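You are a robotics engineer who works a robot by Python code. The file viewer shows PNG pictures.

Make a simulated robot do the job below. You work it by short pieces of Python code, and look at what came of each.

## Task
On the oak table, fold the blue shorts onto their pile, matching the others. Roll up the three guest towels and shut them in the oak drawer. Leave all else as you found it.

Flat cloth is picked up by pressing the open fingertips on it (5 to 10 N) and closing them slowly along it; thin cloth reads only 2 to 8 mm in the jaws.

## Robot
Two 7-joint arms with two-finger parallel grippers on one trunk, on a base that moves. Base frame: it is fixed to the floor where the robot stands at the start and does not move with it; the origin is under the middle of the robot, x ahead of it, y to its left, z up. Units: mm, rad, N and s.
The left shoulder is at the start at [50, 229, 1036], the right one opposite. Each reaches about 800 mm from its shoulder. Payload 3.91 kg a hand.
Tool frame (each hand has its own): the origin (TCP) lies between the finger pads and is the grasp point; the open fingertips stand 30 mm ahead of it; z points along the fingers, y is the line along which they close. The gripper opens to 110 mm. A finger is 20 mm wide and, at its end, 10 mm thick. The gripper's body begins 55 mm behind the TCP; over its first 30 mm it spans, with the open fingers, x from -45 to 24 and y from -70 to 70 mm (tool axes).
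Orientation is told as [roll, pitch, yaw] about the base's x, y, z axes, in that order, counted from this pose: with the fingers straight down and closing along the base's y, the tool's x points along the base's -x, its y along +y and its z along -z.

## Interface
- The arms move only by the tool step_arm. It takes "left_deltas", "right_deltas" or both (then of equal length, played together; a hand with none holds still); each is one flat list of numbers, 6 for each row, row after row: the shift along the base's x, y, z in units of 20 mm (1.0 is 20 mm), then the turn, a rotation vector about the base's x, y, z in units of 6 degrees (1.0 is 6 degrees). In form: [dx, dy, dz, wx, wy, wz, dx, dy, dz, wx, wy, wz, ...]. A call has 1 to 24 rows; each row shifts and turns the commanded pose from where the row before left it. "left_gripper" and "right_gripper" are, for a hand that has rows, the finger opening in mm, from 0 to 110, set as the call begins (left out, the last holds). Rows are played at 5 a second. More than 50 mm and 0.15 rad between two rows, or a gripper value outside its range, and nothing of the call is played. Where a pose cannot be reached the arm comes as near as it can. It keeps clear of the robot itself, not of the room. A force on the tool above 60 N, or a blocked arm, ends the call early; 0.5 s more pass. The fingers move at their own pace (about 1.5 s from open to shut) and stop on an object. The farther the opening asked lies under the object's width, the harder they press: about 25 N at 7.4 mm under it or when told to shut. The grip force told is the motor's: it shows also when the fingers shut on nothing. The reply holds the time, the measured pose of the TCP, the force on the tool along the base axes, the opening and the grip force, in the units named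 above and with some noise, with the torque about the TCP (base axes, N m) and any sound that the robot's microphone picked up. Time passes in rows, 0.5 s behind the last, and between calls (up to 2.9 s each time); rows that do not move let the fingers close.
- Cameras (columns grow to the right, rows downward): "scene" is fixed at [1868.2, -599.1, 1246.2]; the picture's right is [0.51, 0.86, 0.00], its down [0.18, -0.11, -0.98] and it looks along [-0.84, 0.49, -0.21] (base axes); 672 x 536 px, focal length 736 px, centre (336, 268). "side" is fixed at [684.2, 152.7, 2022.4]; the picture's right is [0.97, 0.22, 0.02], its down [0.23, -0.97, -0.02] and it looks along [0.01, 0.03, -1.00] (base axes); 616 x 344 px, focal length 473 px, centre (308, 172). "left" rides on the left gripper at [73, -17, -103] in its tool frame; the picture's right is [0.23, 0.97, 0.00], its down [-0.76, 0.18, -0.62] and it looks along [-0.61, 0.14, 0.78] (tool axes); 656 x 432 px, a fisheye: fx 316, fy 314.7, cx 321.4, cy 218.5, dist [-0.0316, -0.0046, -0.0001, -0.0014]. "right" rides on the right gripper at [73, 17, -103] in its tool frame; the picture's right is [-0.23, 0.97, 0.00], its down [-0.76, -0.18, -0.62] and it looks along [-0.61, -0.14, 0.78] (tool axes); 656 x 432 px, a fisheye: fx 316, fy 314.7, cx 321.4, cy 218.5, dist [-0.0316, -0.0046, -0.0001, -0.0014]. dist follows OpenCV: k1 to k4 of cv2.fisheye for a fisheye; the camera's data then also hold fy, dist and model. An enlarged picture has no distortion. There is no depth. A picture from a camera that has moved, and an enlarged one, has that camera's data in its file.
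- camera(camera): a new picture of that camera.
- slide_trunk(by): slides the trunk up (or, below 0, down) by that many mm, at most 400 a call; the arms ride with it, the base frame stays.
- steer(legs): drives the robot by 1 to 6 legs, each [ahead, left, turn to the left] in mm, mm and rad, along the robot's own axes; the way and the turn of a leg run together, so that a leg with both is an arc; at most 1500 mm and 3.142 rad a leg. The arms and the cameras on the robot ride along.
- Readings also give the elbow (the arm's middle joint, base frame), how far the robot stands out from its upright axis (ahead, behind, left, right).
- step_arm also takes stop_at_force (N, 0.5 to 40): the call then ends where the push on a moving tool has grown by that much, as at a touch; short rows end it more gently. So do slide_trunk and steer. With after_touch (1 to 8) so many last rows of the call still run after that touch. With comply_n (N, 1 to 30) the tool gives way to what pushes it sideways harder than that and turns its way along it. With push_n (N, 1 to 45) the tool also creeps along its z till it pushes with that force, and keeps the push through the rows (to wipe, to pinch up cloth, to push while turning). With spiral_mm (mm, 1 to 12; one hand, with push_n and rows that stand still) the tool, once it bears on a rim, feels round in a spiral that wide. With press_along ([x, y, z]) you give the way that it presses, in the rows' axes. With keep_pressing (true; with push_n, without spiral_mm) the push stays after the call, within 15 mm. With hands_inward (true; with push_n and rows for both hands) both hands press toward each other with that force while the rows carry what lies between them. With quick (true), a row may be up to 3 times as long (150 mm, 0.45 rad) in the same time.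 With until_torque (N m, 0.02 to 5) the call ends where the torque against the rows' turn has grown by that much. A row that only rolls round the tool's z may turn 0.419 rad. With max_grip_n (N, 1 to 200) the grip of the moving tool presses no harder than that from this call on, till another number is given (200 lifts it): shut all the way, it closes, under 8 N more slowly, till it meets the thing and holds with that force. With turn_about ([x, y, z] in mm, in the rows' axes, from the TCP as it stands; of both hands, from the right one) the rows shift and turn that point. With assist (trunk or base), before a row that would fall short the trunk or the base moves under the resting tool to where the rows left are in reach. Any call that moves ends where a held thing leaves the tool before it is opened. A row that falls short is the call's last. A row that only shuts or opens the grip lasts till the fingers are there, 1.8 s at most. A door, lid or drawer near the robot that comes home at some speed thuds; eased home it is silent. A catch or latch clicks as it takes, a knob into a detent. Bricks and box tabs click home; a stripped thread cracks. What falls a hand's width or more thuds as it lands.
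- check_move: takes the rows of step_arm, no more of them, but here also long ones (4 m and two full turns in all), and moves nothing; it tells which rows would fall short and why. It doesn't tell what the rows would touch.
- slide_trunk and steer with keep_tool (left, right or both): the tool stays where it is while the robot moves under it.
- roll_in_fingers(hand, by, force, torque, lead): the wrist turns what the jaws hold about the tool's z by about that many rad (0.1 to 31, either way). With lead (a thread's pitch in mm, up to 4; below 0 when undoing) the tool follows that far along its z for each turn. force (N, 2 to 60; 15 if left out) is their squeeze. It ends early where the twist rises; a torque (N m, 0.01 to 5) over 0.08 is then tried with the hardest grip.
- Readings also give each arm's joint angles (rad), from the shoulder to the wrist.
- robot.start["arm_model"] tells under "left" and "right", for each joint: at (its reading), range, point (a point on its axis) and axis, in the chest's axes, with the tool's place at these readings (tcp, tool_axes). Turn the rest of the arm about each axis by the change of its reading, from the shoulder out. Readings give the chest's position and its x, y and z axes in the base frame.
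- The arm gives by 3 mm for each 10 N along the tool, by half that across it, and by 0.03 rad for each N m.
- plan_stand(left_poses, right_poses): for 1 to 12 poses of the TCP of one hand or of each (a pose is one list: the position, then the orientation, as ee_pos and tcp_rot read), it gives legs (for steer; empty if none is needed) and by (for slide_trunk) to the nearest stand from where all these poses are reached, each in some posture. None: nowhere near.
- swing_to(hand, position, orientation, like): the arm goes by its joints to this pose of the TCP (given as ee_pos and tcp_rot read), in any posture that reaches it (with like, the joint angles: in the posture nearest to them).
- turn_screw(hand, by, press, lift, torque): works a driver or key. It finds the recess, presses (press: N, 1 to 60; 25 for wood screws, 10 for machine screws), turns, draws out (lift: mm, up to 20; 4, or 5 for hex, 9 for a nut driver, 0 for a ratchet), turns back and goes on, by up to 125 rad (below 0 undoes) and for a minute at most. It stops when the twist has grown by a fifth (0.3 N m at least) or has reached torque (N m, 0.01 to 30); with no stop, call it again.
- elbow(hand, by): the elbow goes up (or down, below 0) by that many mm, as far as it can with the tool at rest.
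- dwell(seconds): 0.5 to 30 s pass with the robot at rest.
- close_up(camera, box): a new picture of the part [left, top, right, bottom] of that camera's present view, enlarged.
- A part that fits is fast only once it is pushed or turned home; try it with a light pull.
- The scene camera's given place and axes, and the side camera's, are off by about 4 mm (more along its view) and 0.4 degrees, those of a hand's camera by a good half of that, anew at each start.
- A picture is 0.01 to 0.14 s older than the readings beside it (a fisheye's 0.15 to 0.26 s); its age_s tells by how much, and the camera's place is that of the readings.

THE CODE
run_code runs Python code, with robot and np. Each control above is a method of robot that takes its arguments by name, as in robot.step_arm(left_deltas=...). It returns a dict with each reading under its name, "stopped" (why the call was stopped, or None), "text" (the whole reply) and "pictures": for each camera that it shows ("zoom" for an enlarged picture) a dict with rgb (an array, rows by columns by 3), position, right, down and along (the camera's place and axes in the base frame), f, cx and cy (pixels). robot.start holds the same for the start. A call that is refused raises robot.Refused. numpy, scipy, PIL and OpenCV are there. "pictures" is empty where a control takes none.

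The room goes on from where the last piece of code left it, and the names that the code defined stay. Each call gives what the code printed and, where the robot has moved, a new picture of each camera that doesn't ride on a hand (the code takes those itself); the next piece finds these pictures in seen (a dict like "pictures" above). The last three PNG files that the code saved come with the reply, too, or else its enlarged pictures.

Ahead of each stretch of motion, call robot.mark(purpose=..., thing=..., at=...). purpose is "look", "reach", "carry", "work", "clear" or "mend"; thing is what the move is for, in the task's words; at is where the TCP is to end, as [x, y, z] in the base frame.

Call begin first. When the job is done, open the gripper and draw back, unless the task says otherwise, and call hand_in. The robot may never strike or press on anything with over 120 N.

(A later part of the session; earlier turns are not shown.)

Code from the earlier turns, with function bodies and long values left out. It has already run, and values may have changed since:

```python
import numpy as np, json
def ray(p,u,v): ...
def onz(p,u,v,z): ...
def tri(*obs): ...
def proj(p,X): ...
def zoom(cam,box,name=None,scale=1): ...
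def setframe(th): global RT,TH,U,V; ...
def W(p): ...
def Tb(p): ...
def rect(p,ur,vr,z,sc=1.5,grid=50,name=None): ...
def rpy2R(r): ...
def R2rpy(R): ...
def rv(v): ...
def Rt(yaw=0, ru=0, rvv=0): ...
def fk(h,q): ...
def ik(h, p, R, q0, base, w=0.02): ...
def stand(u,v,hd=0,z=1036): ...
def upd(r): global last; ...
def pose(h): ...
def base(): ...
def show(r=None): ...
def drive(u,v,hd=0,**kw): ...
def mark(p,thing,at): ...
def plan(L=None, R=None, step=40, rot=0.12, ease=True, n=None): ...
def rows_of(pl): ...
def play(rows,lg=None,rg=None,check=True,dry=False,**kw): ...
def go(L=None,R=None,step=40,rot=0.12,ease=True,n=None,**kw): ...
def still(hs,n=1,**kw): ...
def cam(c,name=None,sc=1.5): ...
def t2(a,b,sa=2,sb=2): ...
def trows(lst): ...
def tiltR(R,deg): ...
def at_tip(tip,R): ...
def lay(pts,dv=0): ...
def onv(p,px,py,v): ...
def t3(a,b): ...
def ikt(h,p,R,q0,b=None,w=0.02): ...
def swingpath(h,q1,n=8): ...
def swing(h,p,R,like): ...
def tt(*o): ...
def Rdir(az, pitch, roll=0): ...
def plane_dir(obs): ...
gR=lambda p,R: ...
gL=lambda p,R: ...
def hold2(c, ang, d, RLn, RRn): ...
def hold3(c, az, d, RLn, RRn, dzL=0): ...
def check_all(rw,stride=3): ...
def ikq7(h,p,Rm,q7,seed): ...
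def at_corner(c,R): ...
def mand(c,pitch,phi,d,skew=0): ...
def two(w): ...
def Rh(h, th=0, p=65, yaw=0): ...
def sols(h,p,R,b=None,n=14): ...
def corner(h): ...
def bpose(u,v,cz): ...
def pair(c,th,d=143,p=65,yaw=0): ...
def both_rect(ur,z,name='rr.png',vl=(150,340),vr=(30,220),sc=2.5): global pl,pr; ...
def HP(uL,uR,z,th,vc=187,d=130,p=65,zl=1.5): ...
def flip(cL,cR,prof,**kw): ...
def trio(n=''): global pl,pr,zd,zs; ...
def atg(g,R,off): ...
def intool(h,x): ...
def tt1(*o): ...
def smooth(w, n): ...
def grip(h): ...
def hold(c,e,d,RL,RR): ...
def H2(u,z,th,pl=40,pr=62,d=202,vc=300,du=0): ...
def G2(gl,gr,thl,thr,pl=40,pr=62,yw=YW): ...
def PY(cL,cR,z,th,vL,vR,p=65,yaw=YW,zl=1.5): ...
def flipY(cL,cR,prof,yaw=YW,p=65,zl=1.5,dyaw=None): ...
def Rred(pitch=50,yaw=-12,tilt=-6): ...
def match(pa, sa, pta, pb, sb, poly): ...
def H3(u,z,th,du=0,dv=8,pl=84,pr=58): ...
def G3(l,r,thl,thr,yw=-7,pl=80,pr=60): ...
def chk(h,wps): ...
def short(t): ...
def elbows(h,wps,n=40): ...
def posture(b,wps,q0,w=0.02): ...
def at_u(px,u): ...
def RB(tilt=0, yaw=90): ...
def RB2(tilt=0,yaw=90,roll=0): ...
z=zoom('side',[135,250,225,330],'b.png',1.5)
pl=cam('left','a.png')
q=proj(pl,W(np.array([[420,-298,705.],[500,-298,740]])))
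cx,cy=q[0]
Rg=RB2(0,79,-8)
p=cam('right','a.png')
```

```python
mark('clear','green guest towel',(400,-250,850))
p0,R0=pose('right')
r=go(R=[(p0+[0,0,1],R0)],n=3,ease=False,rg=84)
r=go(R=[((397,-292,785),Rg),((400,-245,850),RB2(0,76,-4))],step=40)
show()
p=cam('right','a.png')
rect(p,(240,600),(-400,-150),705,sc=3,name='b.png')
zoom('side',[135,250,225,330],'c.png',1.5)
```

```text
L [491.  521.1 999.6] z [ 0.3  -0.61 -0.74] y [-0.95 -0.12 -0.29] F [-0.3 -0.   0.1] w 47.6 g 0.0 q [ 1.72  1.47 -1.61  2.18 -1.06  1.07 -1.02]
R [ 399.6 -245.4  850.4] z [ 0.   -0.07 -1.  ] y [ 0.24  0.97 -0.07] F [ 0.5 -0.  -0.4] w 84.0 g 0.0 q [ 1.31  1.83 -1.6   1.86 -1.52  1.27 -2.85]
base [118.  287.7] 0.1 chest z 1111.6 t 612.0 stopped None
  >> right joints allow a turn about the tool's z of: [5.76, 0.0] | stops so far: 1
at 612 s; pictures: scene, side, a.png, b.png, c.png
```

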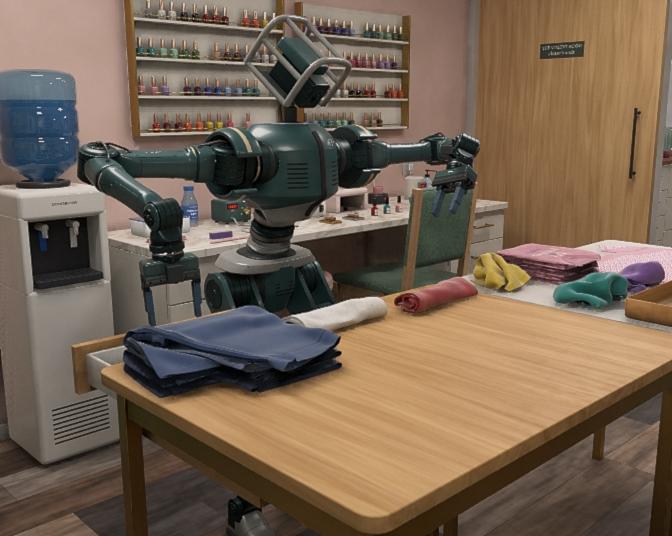

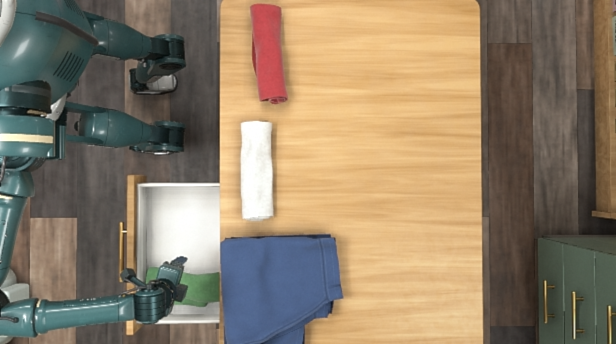

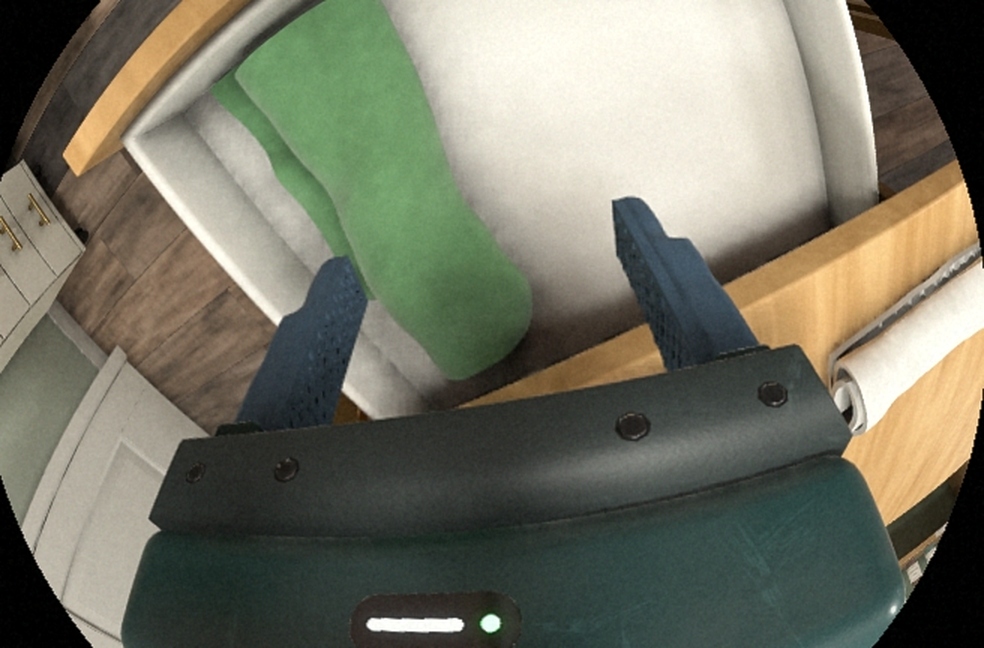

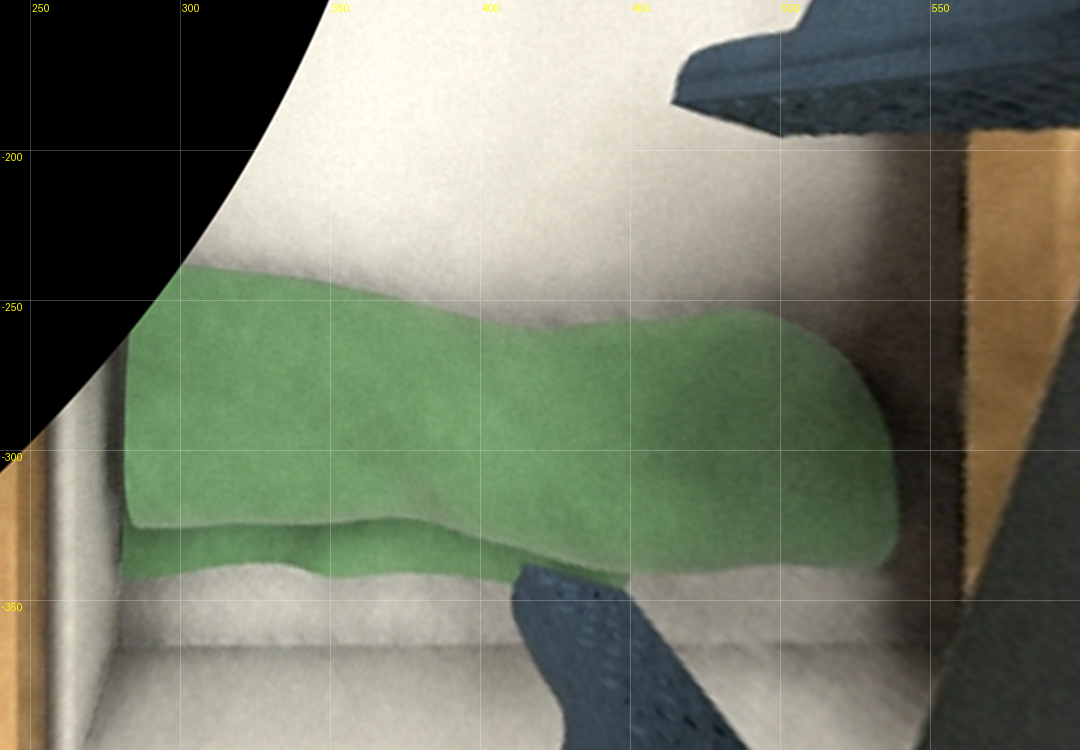

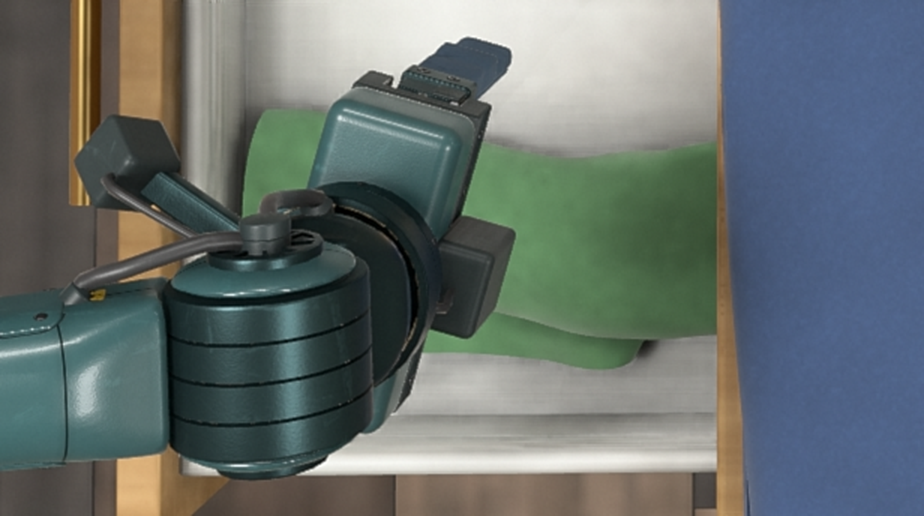

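```python
mark('reach','white guest towel',(599,20,828))
R0w=Rh('right',0,90,0)
w=[((445,-130,935),Rh('right',0,90,50)),((560,-10,935),Rh('right',0,90,10)),((599,20,895),R0w)]
print(short(chk('right',w)))
r=go(R=w,step=45,rot=0.14,rg=100)
show()
p=cam('right','a.png')
rect(p,(480,720),(-150,200),812,sc=3,name='b.png')
```

```text
OK
L [490.8 520.9 999.7] z [ 0.3  -0.61 -0.74] y [-0.95 -0.12 -0.29] F [-0.6  0.5  0.3] w 47.6 g 0.0 q [ 1.7   1.47 -1.62  2.18 -1.07  1.05 -1.04]
R [600.   20.6 895. ] z [-0.  0. -1.] y [ 1.    0.01 -0.  ] F [-0.7 -0.1 -1.1] w 99.8 g 0.1 q [ 1.38  0.99 -1.44  1.81 -1.76  1.45 -0.72]
base [118.  287.7] 0.1 chest z 1119.4 t 614.9 stopped None
  >> right joints allow a turn about the tool's z of: [3.665, -2.269] | stops so far: 1
at 615 s; pictures: scene, side, a.png, b.png
```

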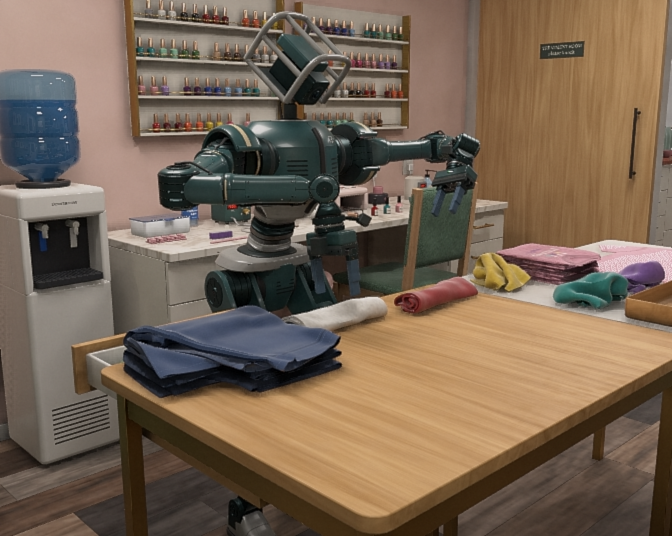

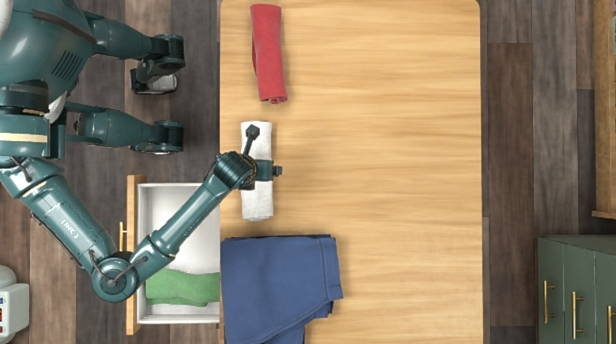

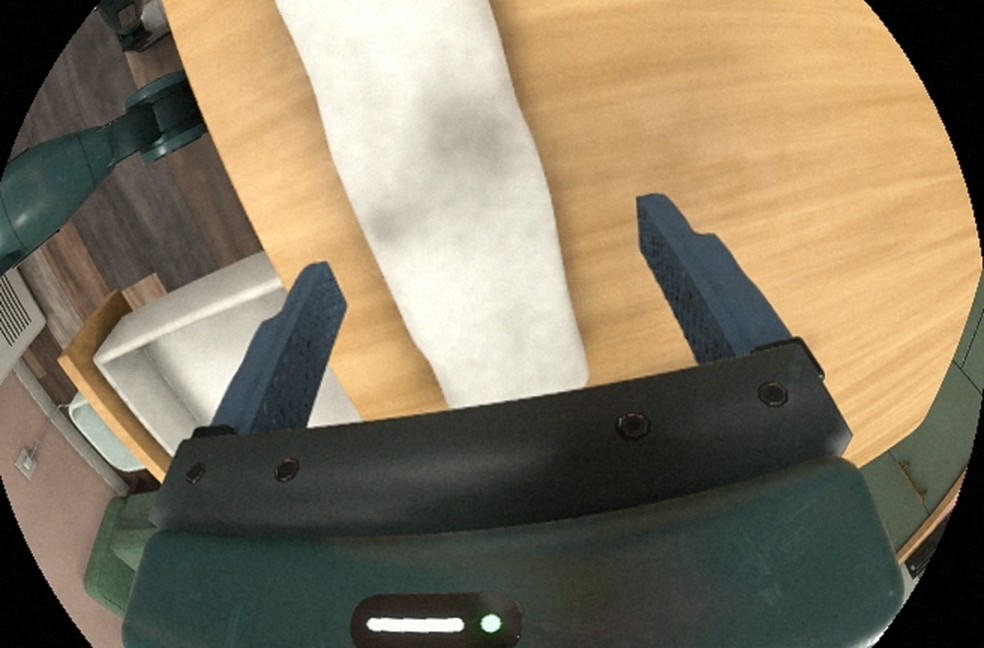

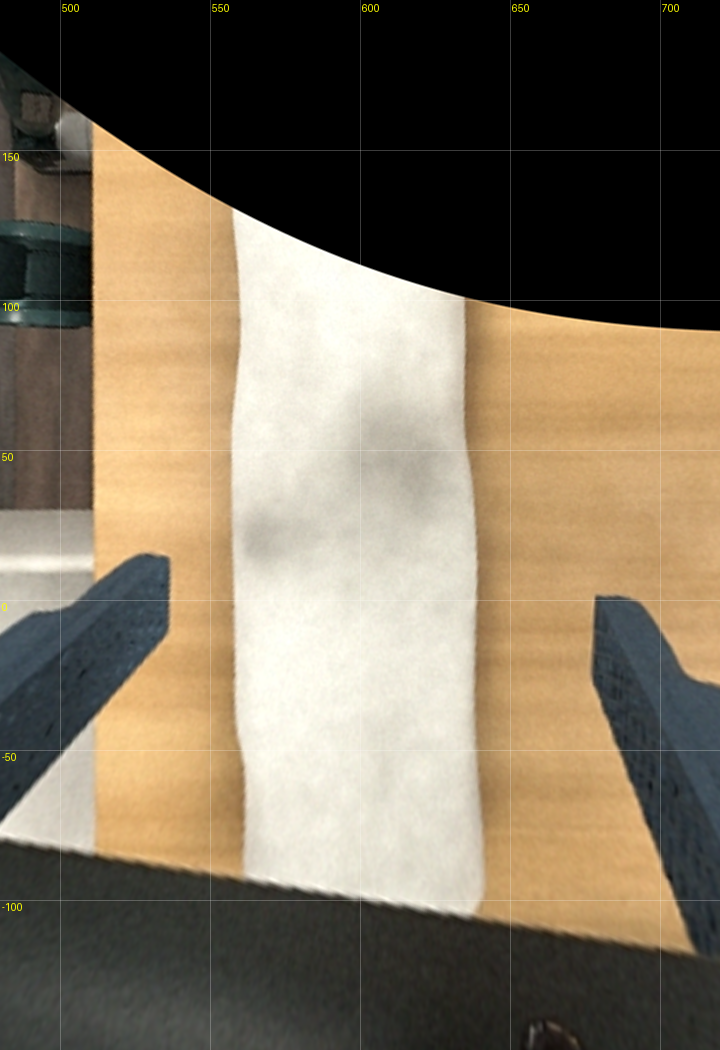

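```python
mark('reach','white guest towel',(597,20,827.5))
r=go(R=[((597,20,840),R0w)],step=25)
r=go(R=[((597,20,827.5),R0w)],step=6,stop_at_force=3)
show()
r=still(['right'],1,rg=25)
show()
cam('right','a.png')
```

```text
L [490.7 521.  999.6] z [ 0.29 -0.61 -0.74] y [-0.95 -0.11 -0.29] F [-0.5  0.2  0.2] w 47.6 g 0.1 q [ 1.7   1.47 -1.62  2.18 -1.07  1.05 -1.04]
R [596.6  19.8 835.8] z [ 0. -0. -1.] y [ 1. -0.  0.] F [-0.5  0.1  0.5] w 99.8 g 0.0 q [ 1.27  0.97 -1.49  1.78 -1.85  1.34 -0.71]
base [118.  287.7] 0.1 chest z 1119.3 t 617.5 stopped stopped in row 3 (right hand): the force on the tool changed by as much as was asked; the commanded pose now lies on the row's line, as far along as the tool got
  >> right joints allow a turn about the tool's z of: [3.84, -2.269] | stops so far: 1 | stopped in row 3 (right hand): the force on the tool changed by as much as was asked; the commanded pose now lies on the row's line, as far along as the tool got
L [490.7 521.1 999.6] z [ 0.3  -0.61 -0.74] y [-0.95 -0.12 -0.29] F [-0.5  0.2  0.4] w 47.6 g 0.0 q [ 1.7   1.47 -1.62  2.18 -1.07  1.05 -1.04]
R [597.2  20.2 837.9] z [ 0. -0. -1.] y [ 1. -0.  0.] F [ 0.5 -0.4  2.7] w 26.9 g 6.6 q [ 1.28  0.97 -1.48  1.78 -1.85  1.34 -0.71]
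base [118.  287.7] 0.1 chest z 1119.4 t 619.2 stopped None
  >> right joints allow a turn about the tool's z of: [3.84, -2.269] | stops so far: 1
at 619 s; pictures: scene, side, a.png
```

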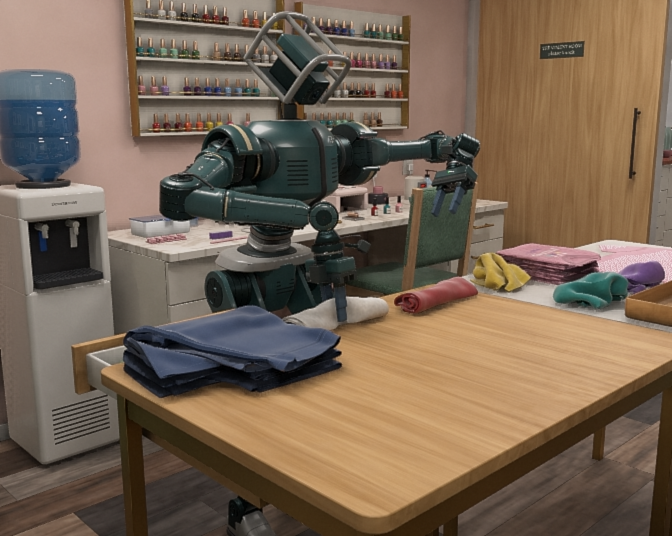

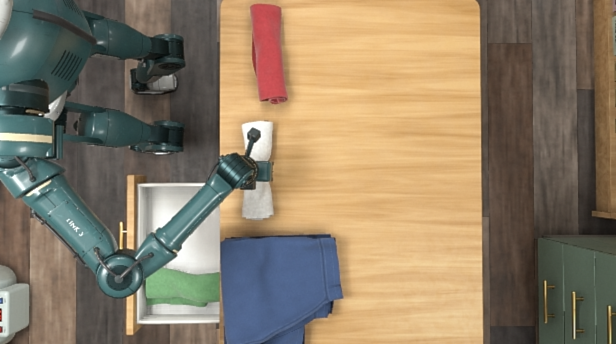

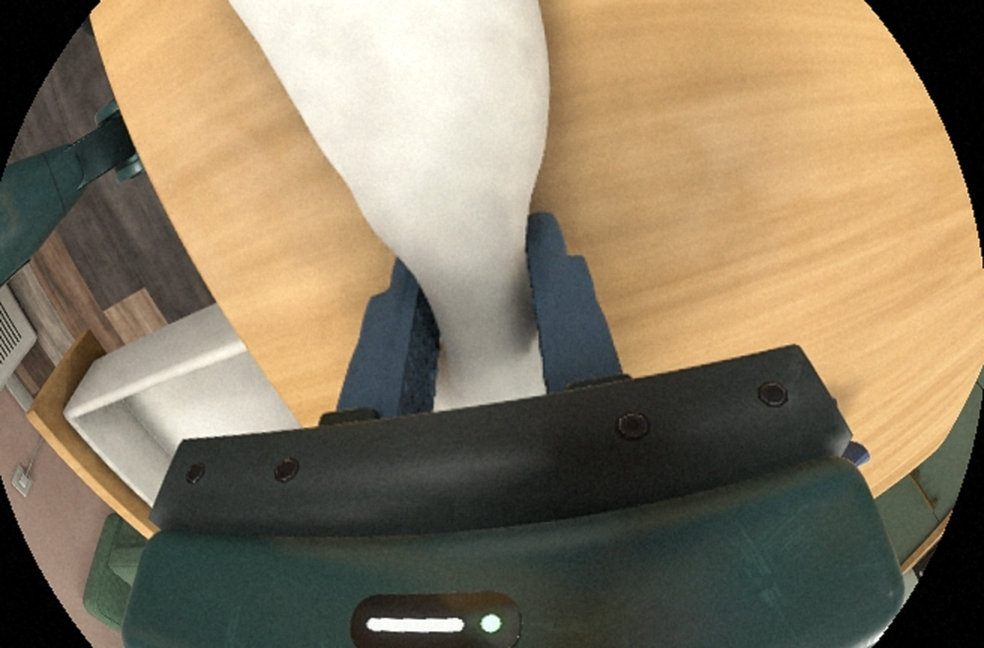

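```python
zoom('scene',[290,280,390,345],'a.png',1.5)
zoom('right',[200,60,460,290],'b.png',1.3)
```

```text
at 619 s; pictures: a.png, b.png
```

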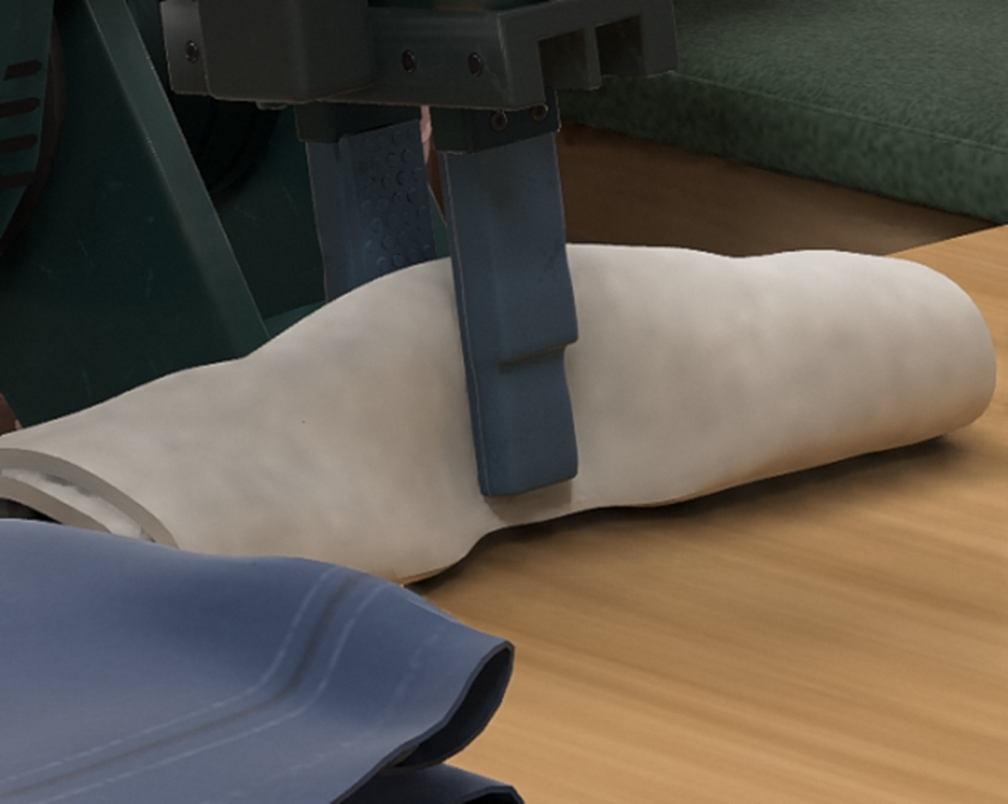

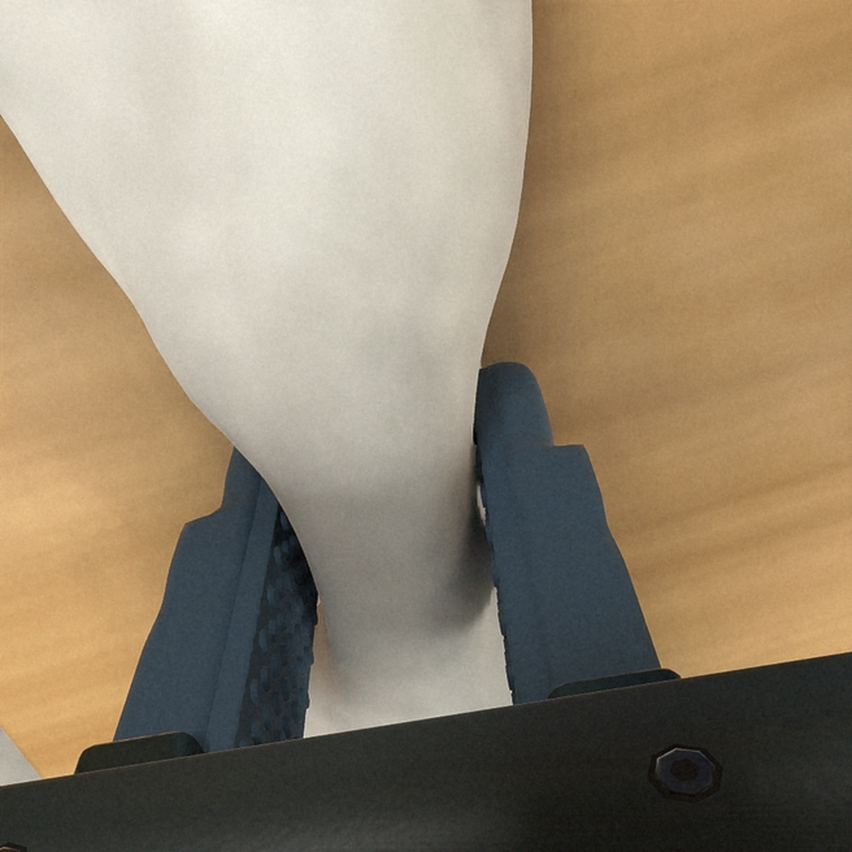

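```python
mark('carry','white guest towel',(400,-183,730))
r=go(R=[((597,20,890),R0w),((592,15,985),R0w)],step=25)
show()
zoom('scene',[270,190,410,340],'a.png',1.5)
cam('right','b.png')
```

```text
L [490.9 521.  999.6] z [ 0.29 -0.61 -0.74] y [-0.95 -0.11 -0.29] F [-0.3  0.2 -0.2] w 47.6 g 0.1 q [ 1.7   1.47 -1.62  2.18 -1.07  1.05 -1.04]
R [590.8  14.9 983.1] z [-0.  0. -1.] y [ 1. -0. -0.] F [-0.6  0.2 -0.5] w 25.8 g 3.8 q [ 1.51  1.01 -1.33  1.84 -1.64  1.65 -0.72]
base [118.  287.7] 0.1 chest z 1119.3 t 621.3 stopped None
  >> right joints allow a turn about the tool's z of: [3.665, -2.269] | stops so far: 1
at 622 s; pictures: scene, side, a.png, b.png
```

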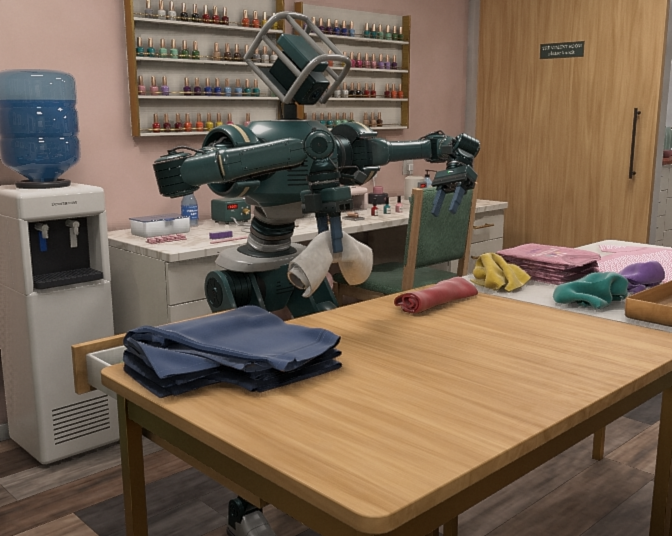

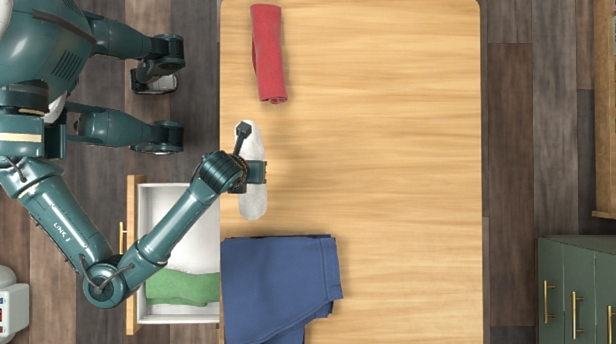

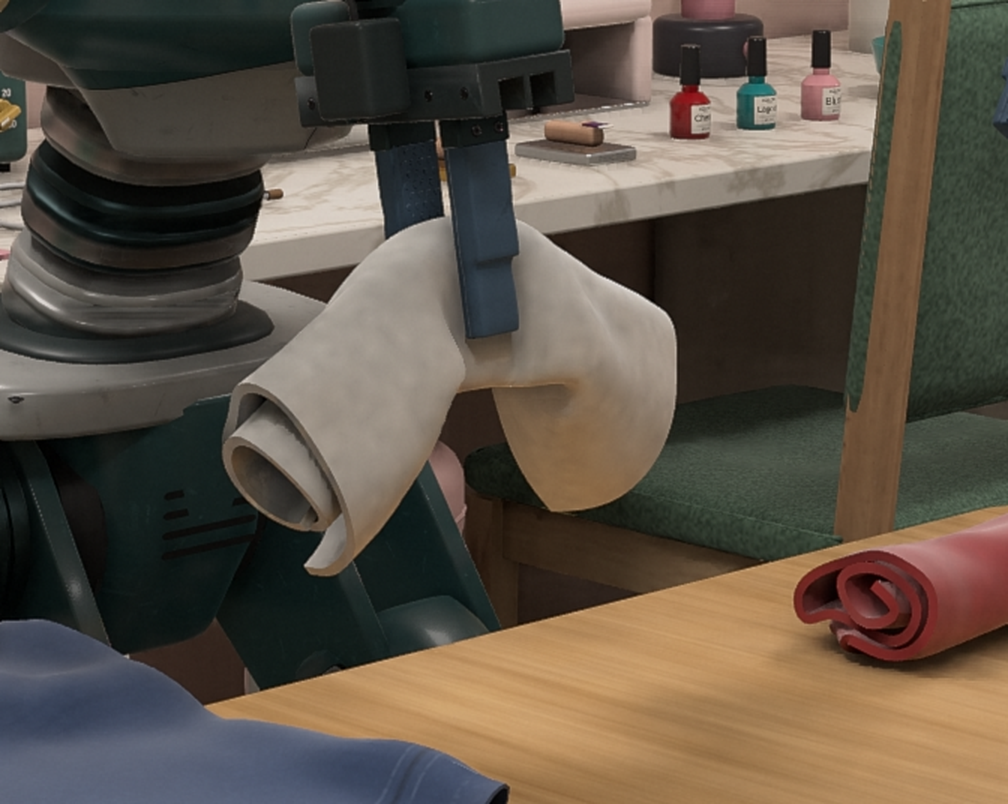

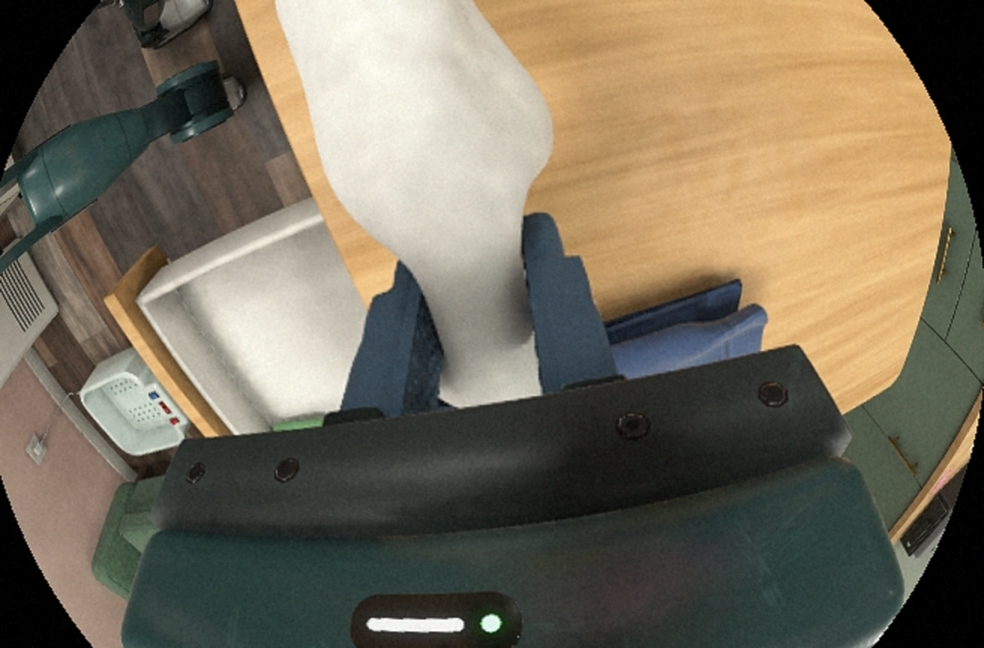

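```python
w=[((475,-85,1000),RB2(0,38,0)),((388,-168,988),RB2(0,74,0)),((366,-194,935),RB2(5,87,0)),((372,-197,890),RB2(10,88,0)),((384,-197,850),RB2(10,88,0)),((404,-197,812),RB2(8,88,0))]
w2=[((415,-194,782),RB2(5,88,0)),((413,-185,752),RB2(2,88,0)),((401,-180,734),RB2(0,88,0))]
print(short(chk('right',w+w2)))
rows=smooth(dict(R=w),26)
print(np.abs(rows['right'][:,:3]).max()*20, np.linalg.norm(rows['right'][:,:3],axis=1).max()*20,np.linalg.norm(rows['right'][:,3:],axis=1).max()*np.radians(6))
```

```text
OK
32.44806256797733 34.115334032028315 0.13503977507986503
at 622 s; pictures: scene, side
```

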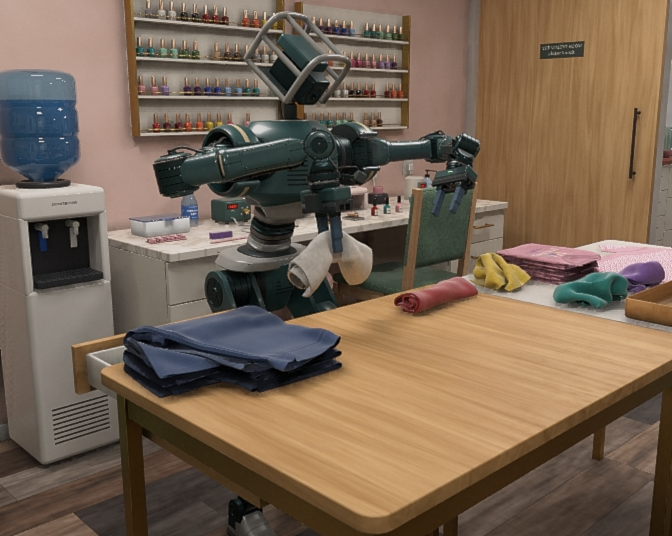

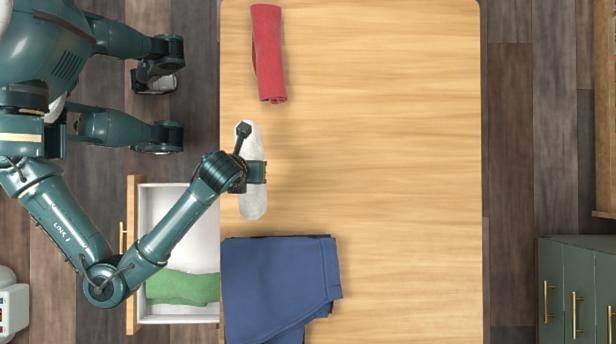

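```python
rows=smooth(dict(R=w[:4]),24)
print(np.linalg.norm(rows['right'][:,:3],axis=1).max()*20,np.linalg.norm(rows['right'][:,3:],axis=1).max()*np.radians(6))
r=play(rows)
show()
z=zoom('side',[110,165,240,340],'a.png',1.5)
zoom('scene',[70,230,260,380],'b.png',1.5)
cam('right','c.png')
```

```text
27.724748636168485 0.13400607719496743
L [491.  521.1 999.5] z [ 0.29 -0.61 -0.74] y [-0.95 -0.11 -0.29] F [-0.6 -0.1  0.5] w 47.6 g 0.0 q [ 1.7   1.47 -1.62  2.18 -1.07  1.05 -1.04]
R [ 433.7 -123.3  997.1] z [ 0.  0. -1.] y [0.59 0.81 0.  ] F [ 0.4  0.1 -0.2] w 24.4 g 0.8 q [ 1.45  1.71 -1.23  2.12 -1.35  1.64 -2.04]
base [118.  287.8] 0.1 chest z 1119.3 t 625.2 stopped stopped in row 13 (right hand): the held thing left the tool; the commanded pose is now the measured one
  >> right joints allow a turn about the tool's z of: [5.061, -0.873] | stops so far: 1 | stopped in row 13 (right hand): the held thing left the tool; the commanded pose is now the measured one
at 626 s; pictures: scene, side, a.png, b.png, c.png
```

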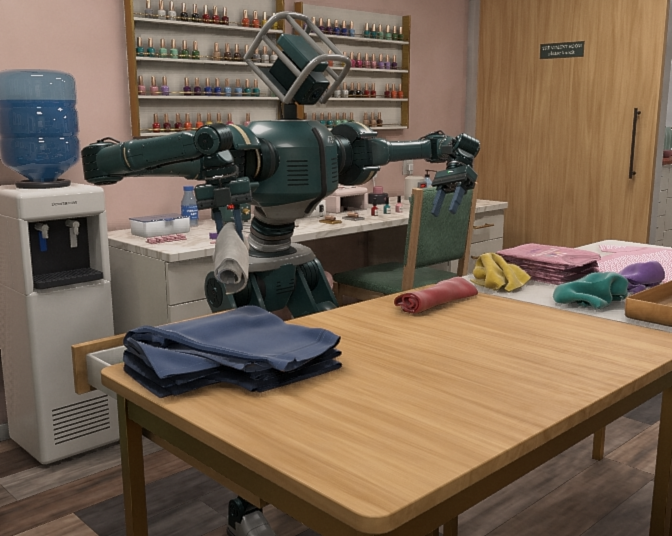

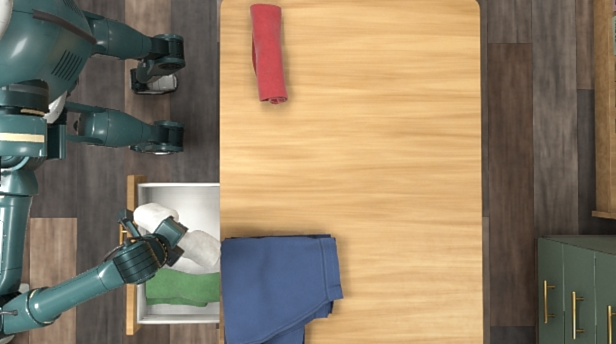

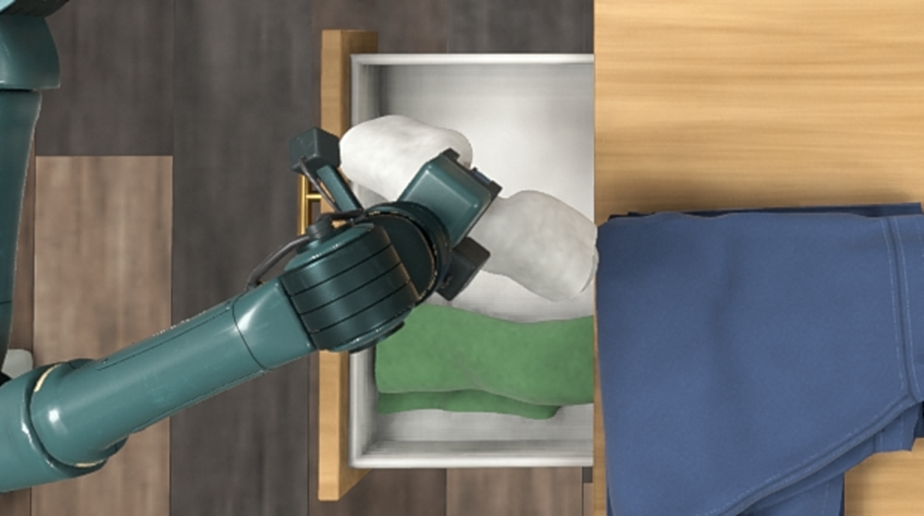

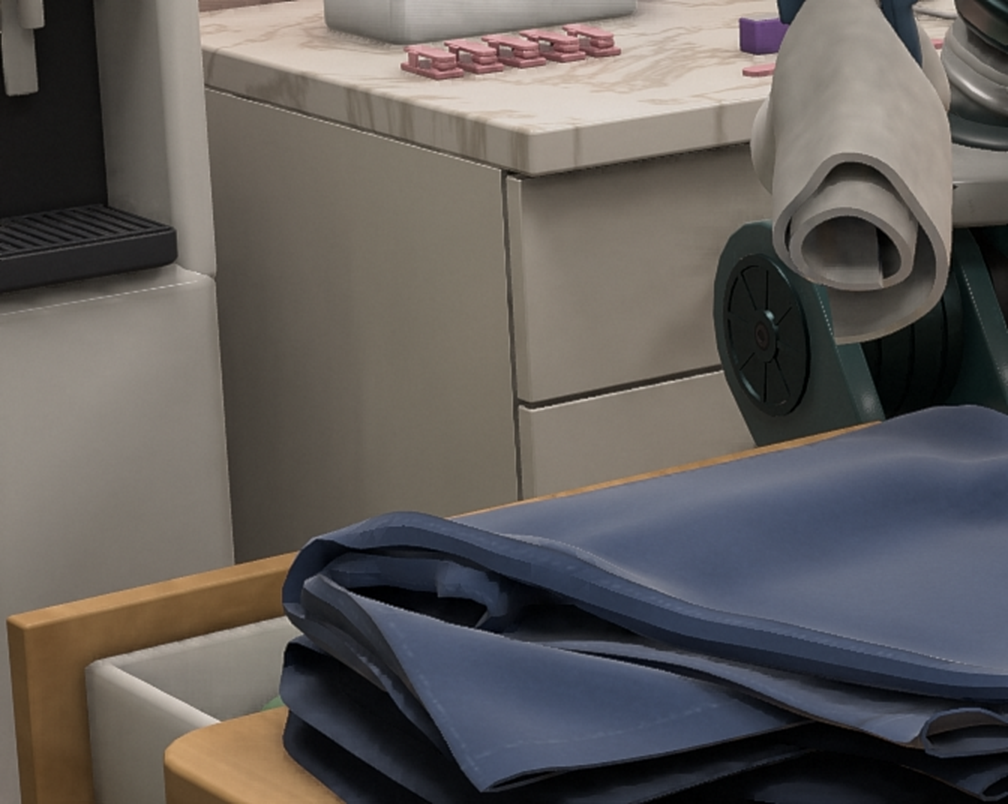

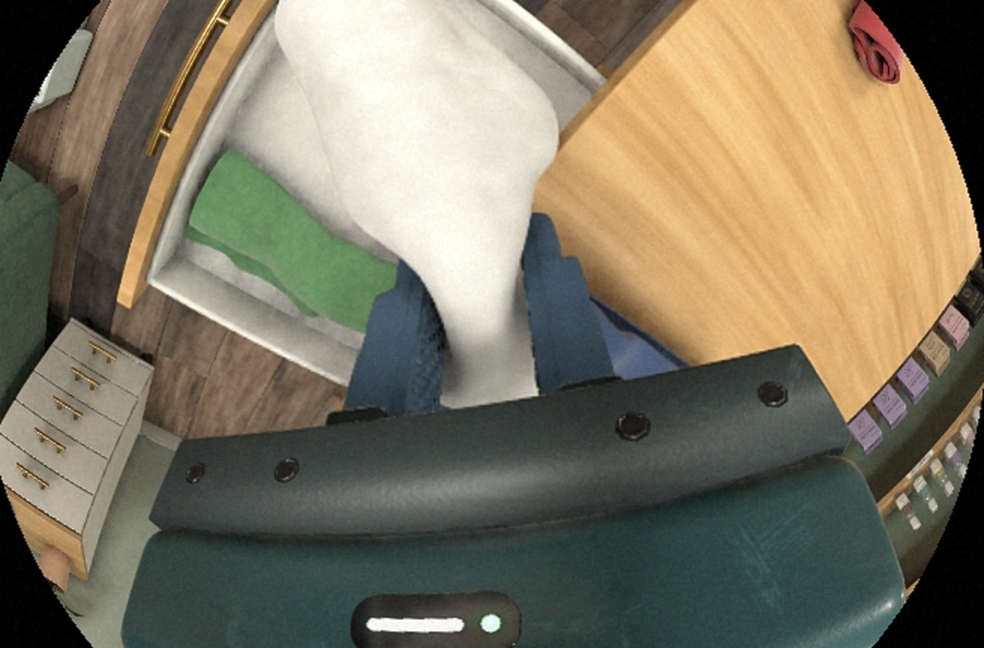

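```python
r=still(['right'],1,rg=18)
print(r['right_grip_width'],r['right_grip_force'])
zoom('scene',[170,190,290,310],'b.png',1.2)
rows=smooth(dict(R=w[1:4]),15)
print(np.linalg.norm(rows['right'][:,:3],axis=1).max()*20,np.linalg.norm(rows['right'][:,3:],axis=1).max()*np.radians(6))
r=play(rows)
show()
z=zoom('side',[110,165,240,340],'a.png',1.5)
cam('right','c.png')
```

```text
19.3 2.8
25.787306037341025 0.09114811445881629
L [490.9 521.  999.6] z [ 0.29 -0.61 -0.74] y [-0.95 -0.11 -0.29] F [-0.6  0.1  0.2] w 47.6 g 0.0 q [ 1.7   1.47 -1.62  2.18 -1.07  1.05 -1.04]
R [ 372.1 -196.4  889.7] z [-0.17 -0.   -0.98] y [ 0.03  1.   -0.01] F [ 0.6 -0.4  1.1] w 19.3 g 3.1 q [ 1.26  1.82 -1.48  1.97 -1.42  1.53 -2.92]
base [118.  287.7] 0.1 chest z 1119.3 t 631.7 stopped None
  >> right joints allow a turn about the tool's z of: [5.934, 0.0] | stops so far: 1
at 632 s; pictures: scene, side, b.png, a.png, c.png
```

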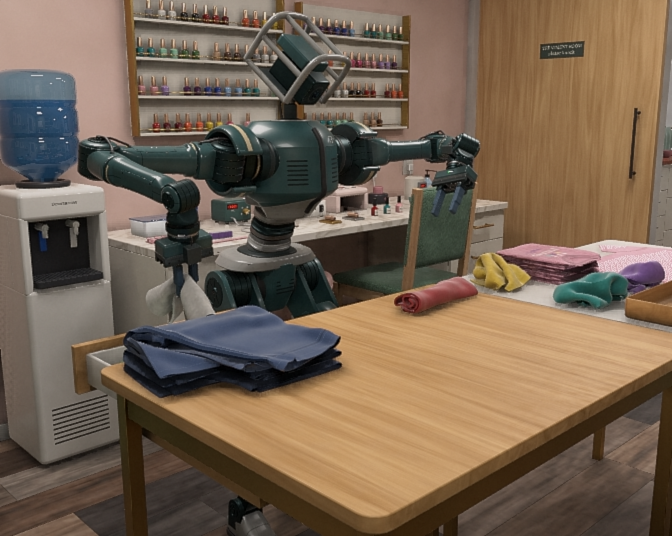

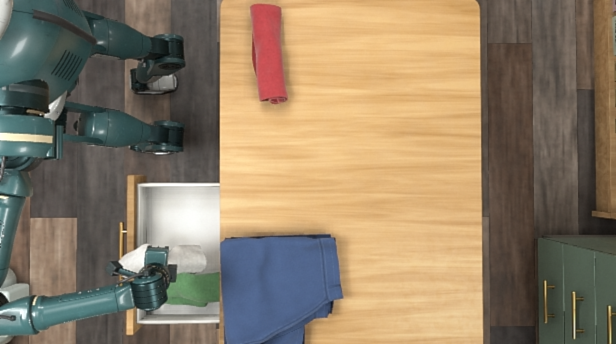

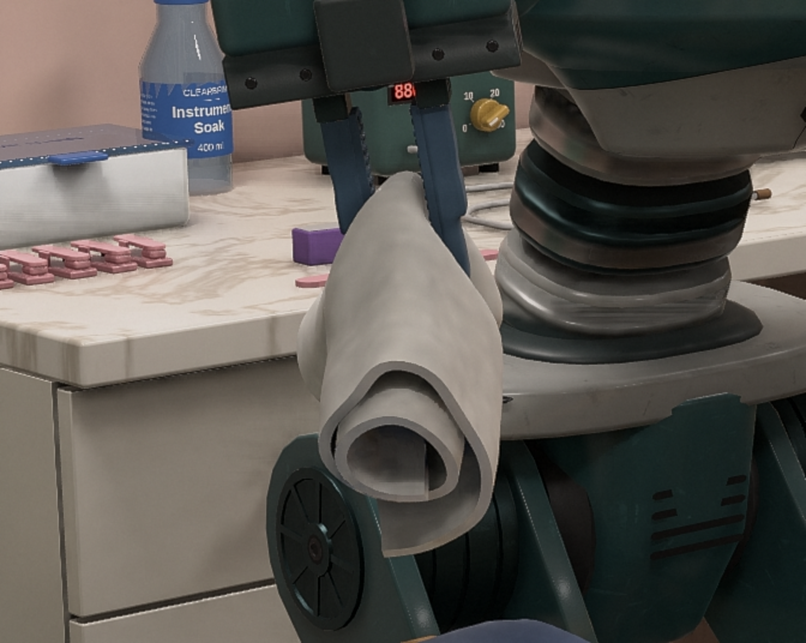

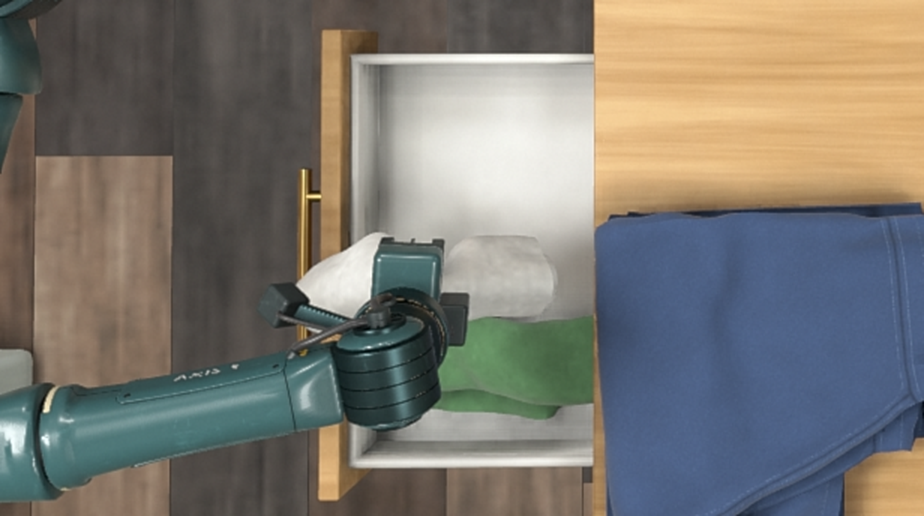

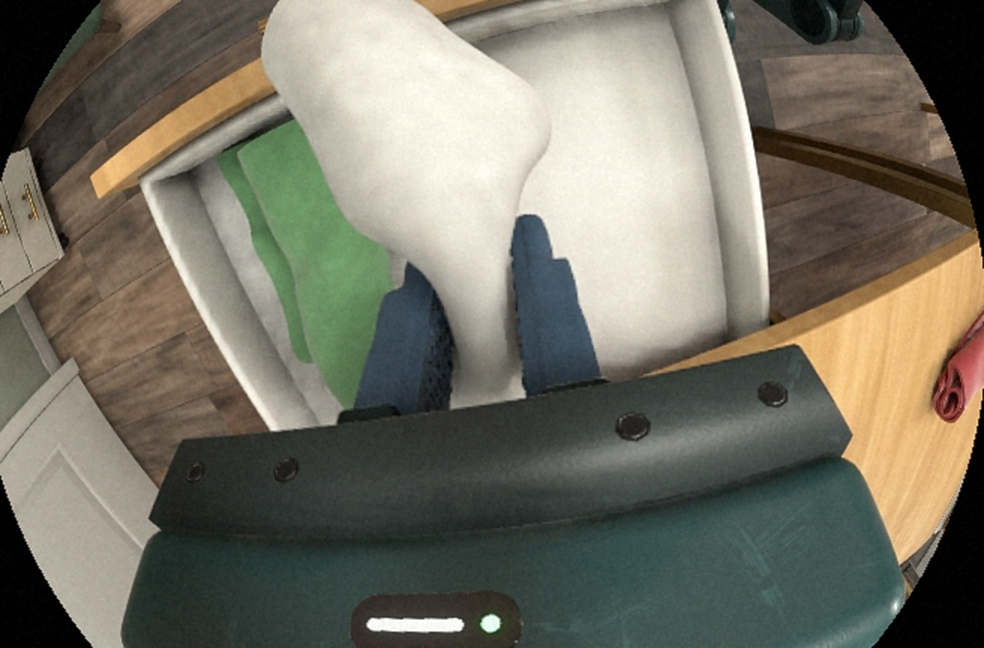

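```python
rect(z,(200,560),(-330,-80),825,sc=3,name='a.png')
zs=zoom('scene',[130,250,230,340],'b.png',1.5)
```

```text
at 633 s; pictures: a.png, b.png
```

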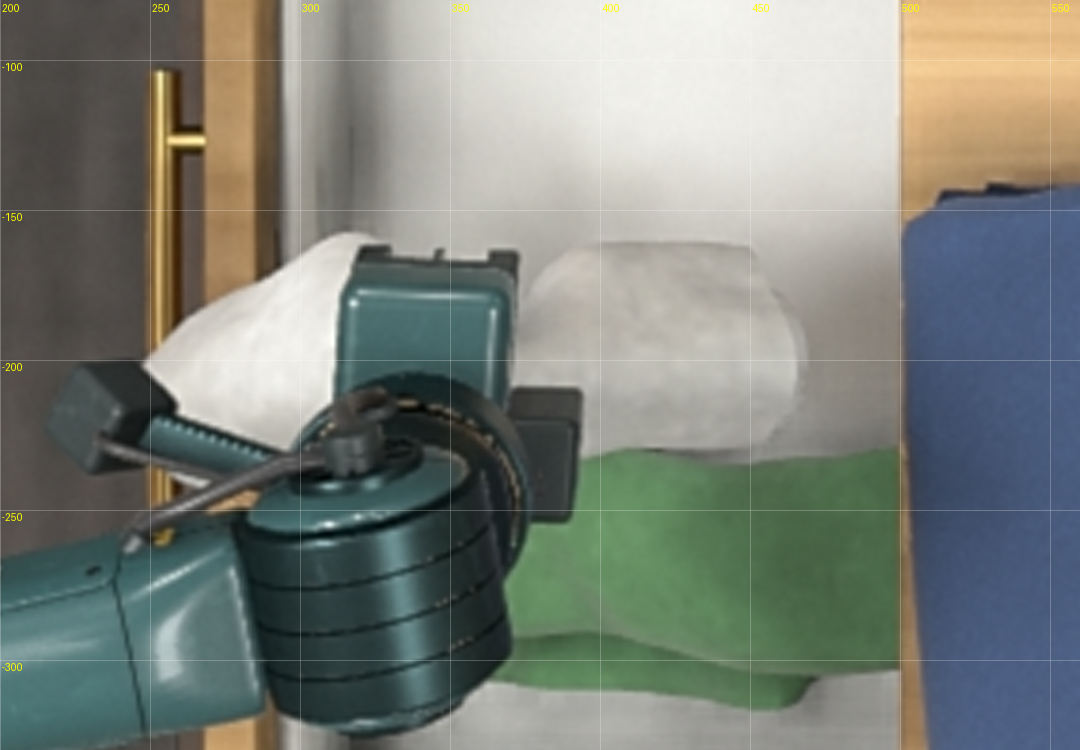

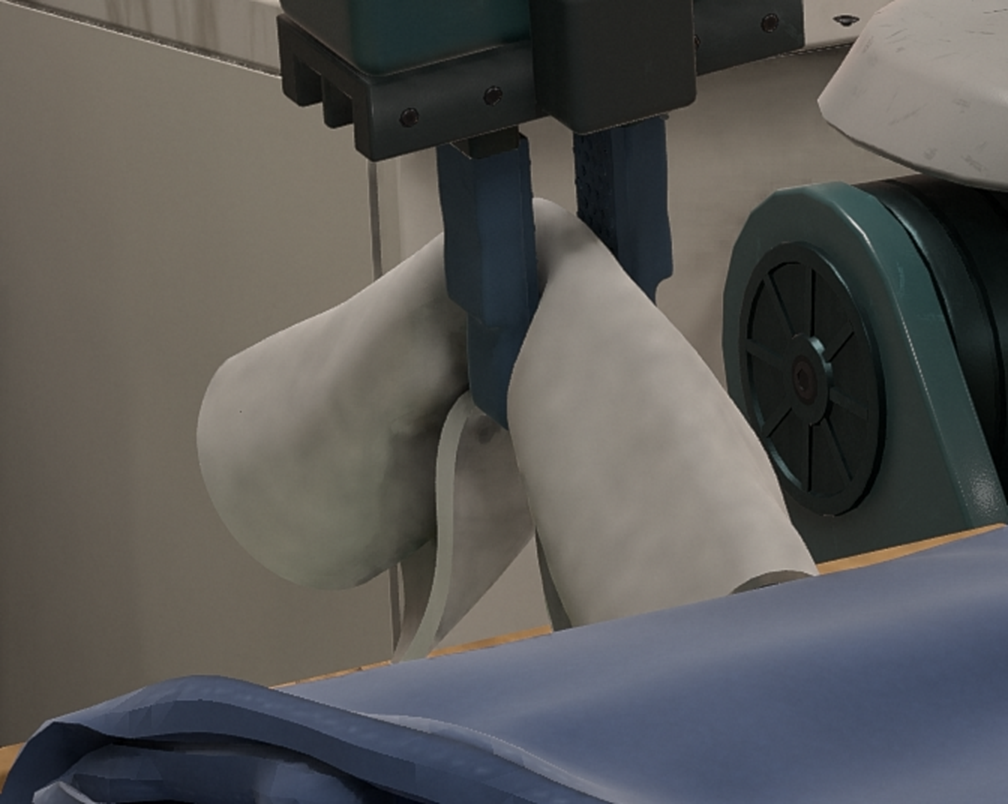

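```python
w=[((390,-199,850),RB2(10,88,0)),((400,-200,829),RB2(9,88,0)),((411,-200,809),RB2(8,88,0)),((420,-196,789),RB2(6,88,0)),((420,-184,766),RB2(3,88,0))]
print(short(chk('right',w)))
r=go(R=w,step=14)
show()
z=zoom('side',[135,215,225,310],'a.png',1.5)
cam('right','c.png')
```

```text
OK
L [490.8 521.  999.6] z [ 0.29 -0.61 -0.74] y [-0.95 -0.11 -0.29] F [-0.1  0.2  0. ] w 47.6 g 0.0 q [ 1.7   1.47 -1.62  2.18 -1.07  1.05 -1.04]
R [ 420.1 -184.8  767. ] z [-0.05  0.   -1.  ] y [0.03 1.   0.  ] F [0.5 0.1 0.7] w 19.1 g 2.9 q [ 1.08  1.59 -1.64  1.79 -1.52  1.08 -2.92]
base [118.  287.7] 0.1 chest z 1119.4 t 635.6 stopped None
  >> right joints allow a turn about the tool's z of: [5.934, 0.0] | stops so far: 1
at 636 s; pictures: scene, side, a.png, c.png
```

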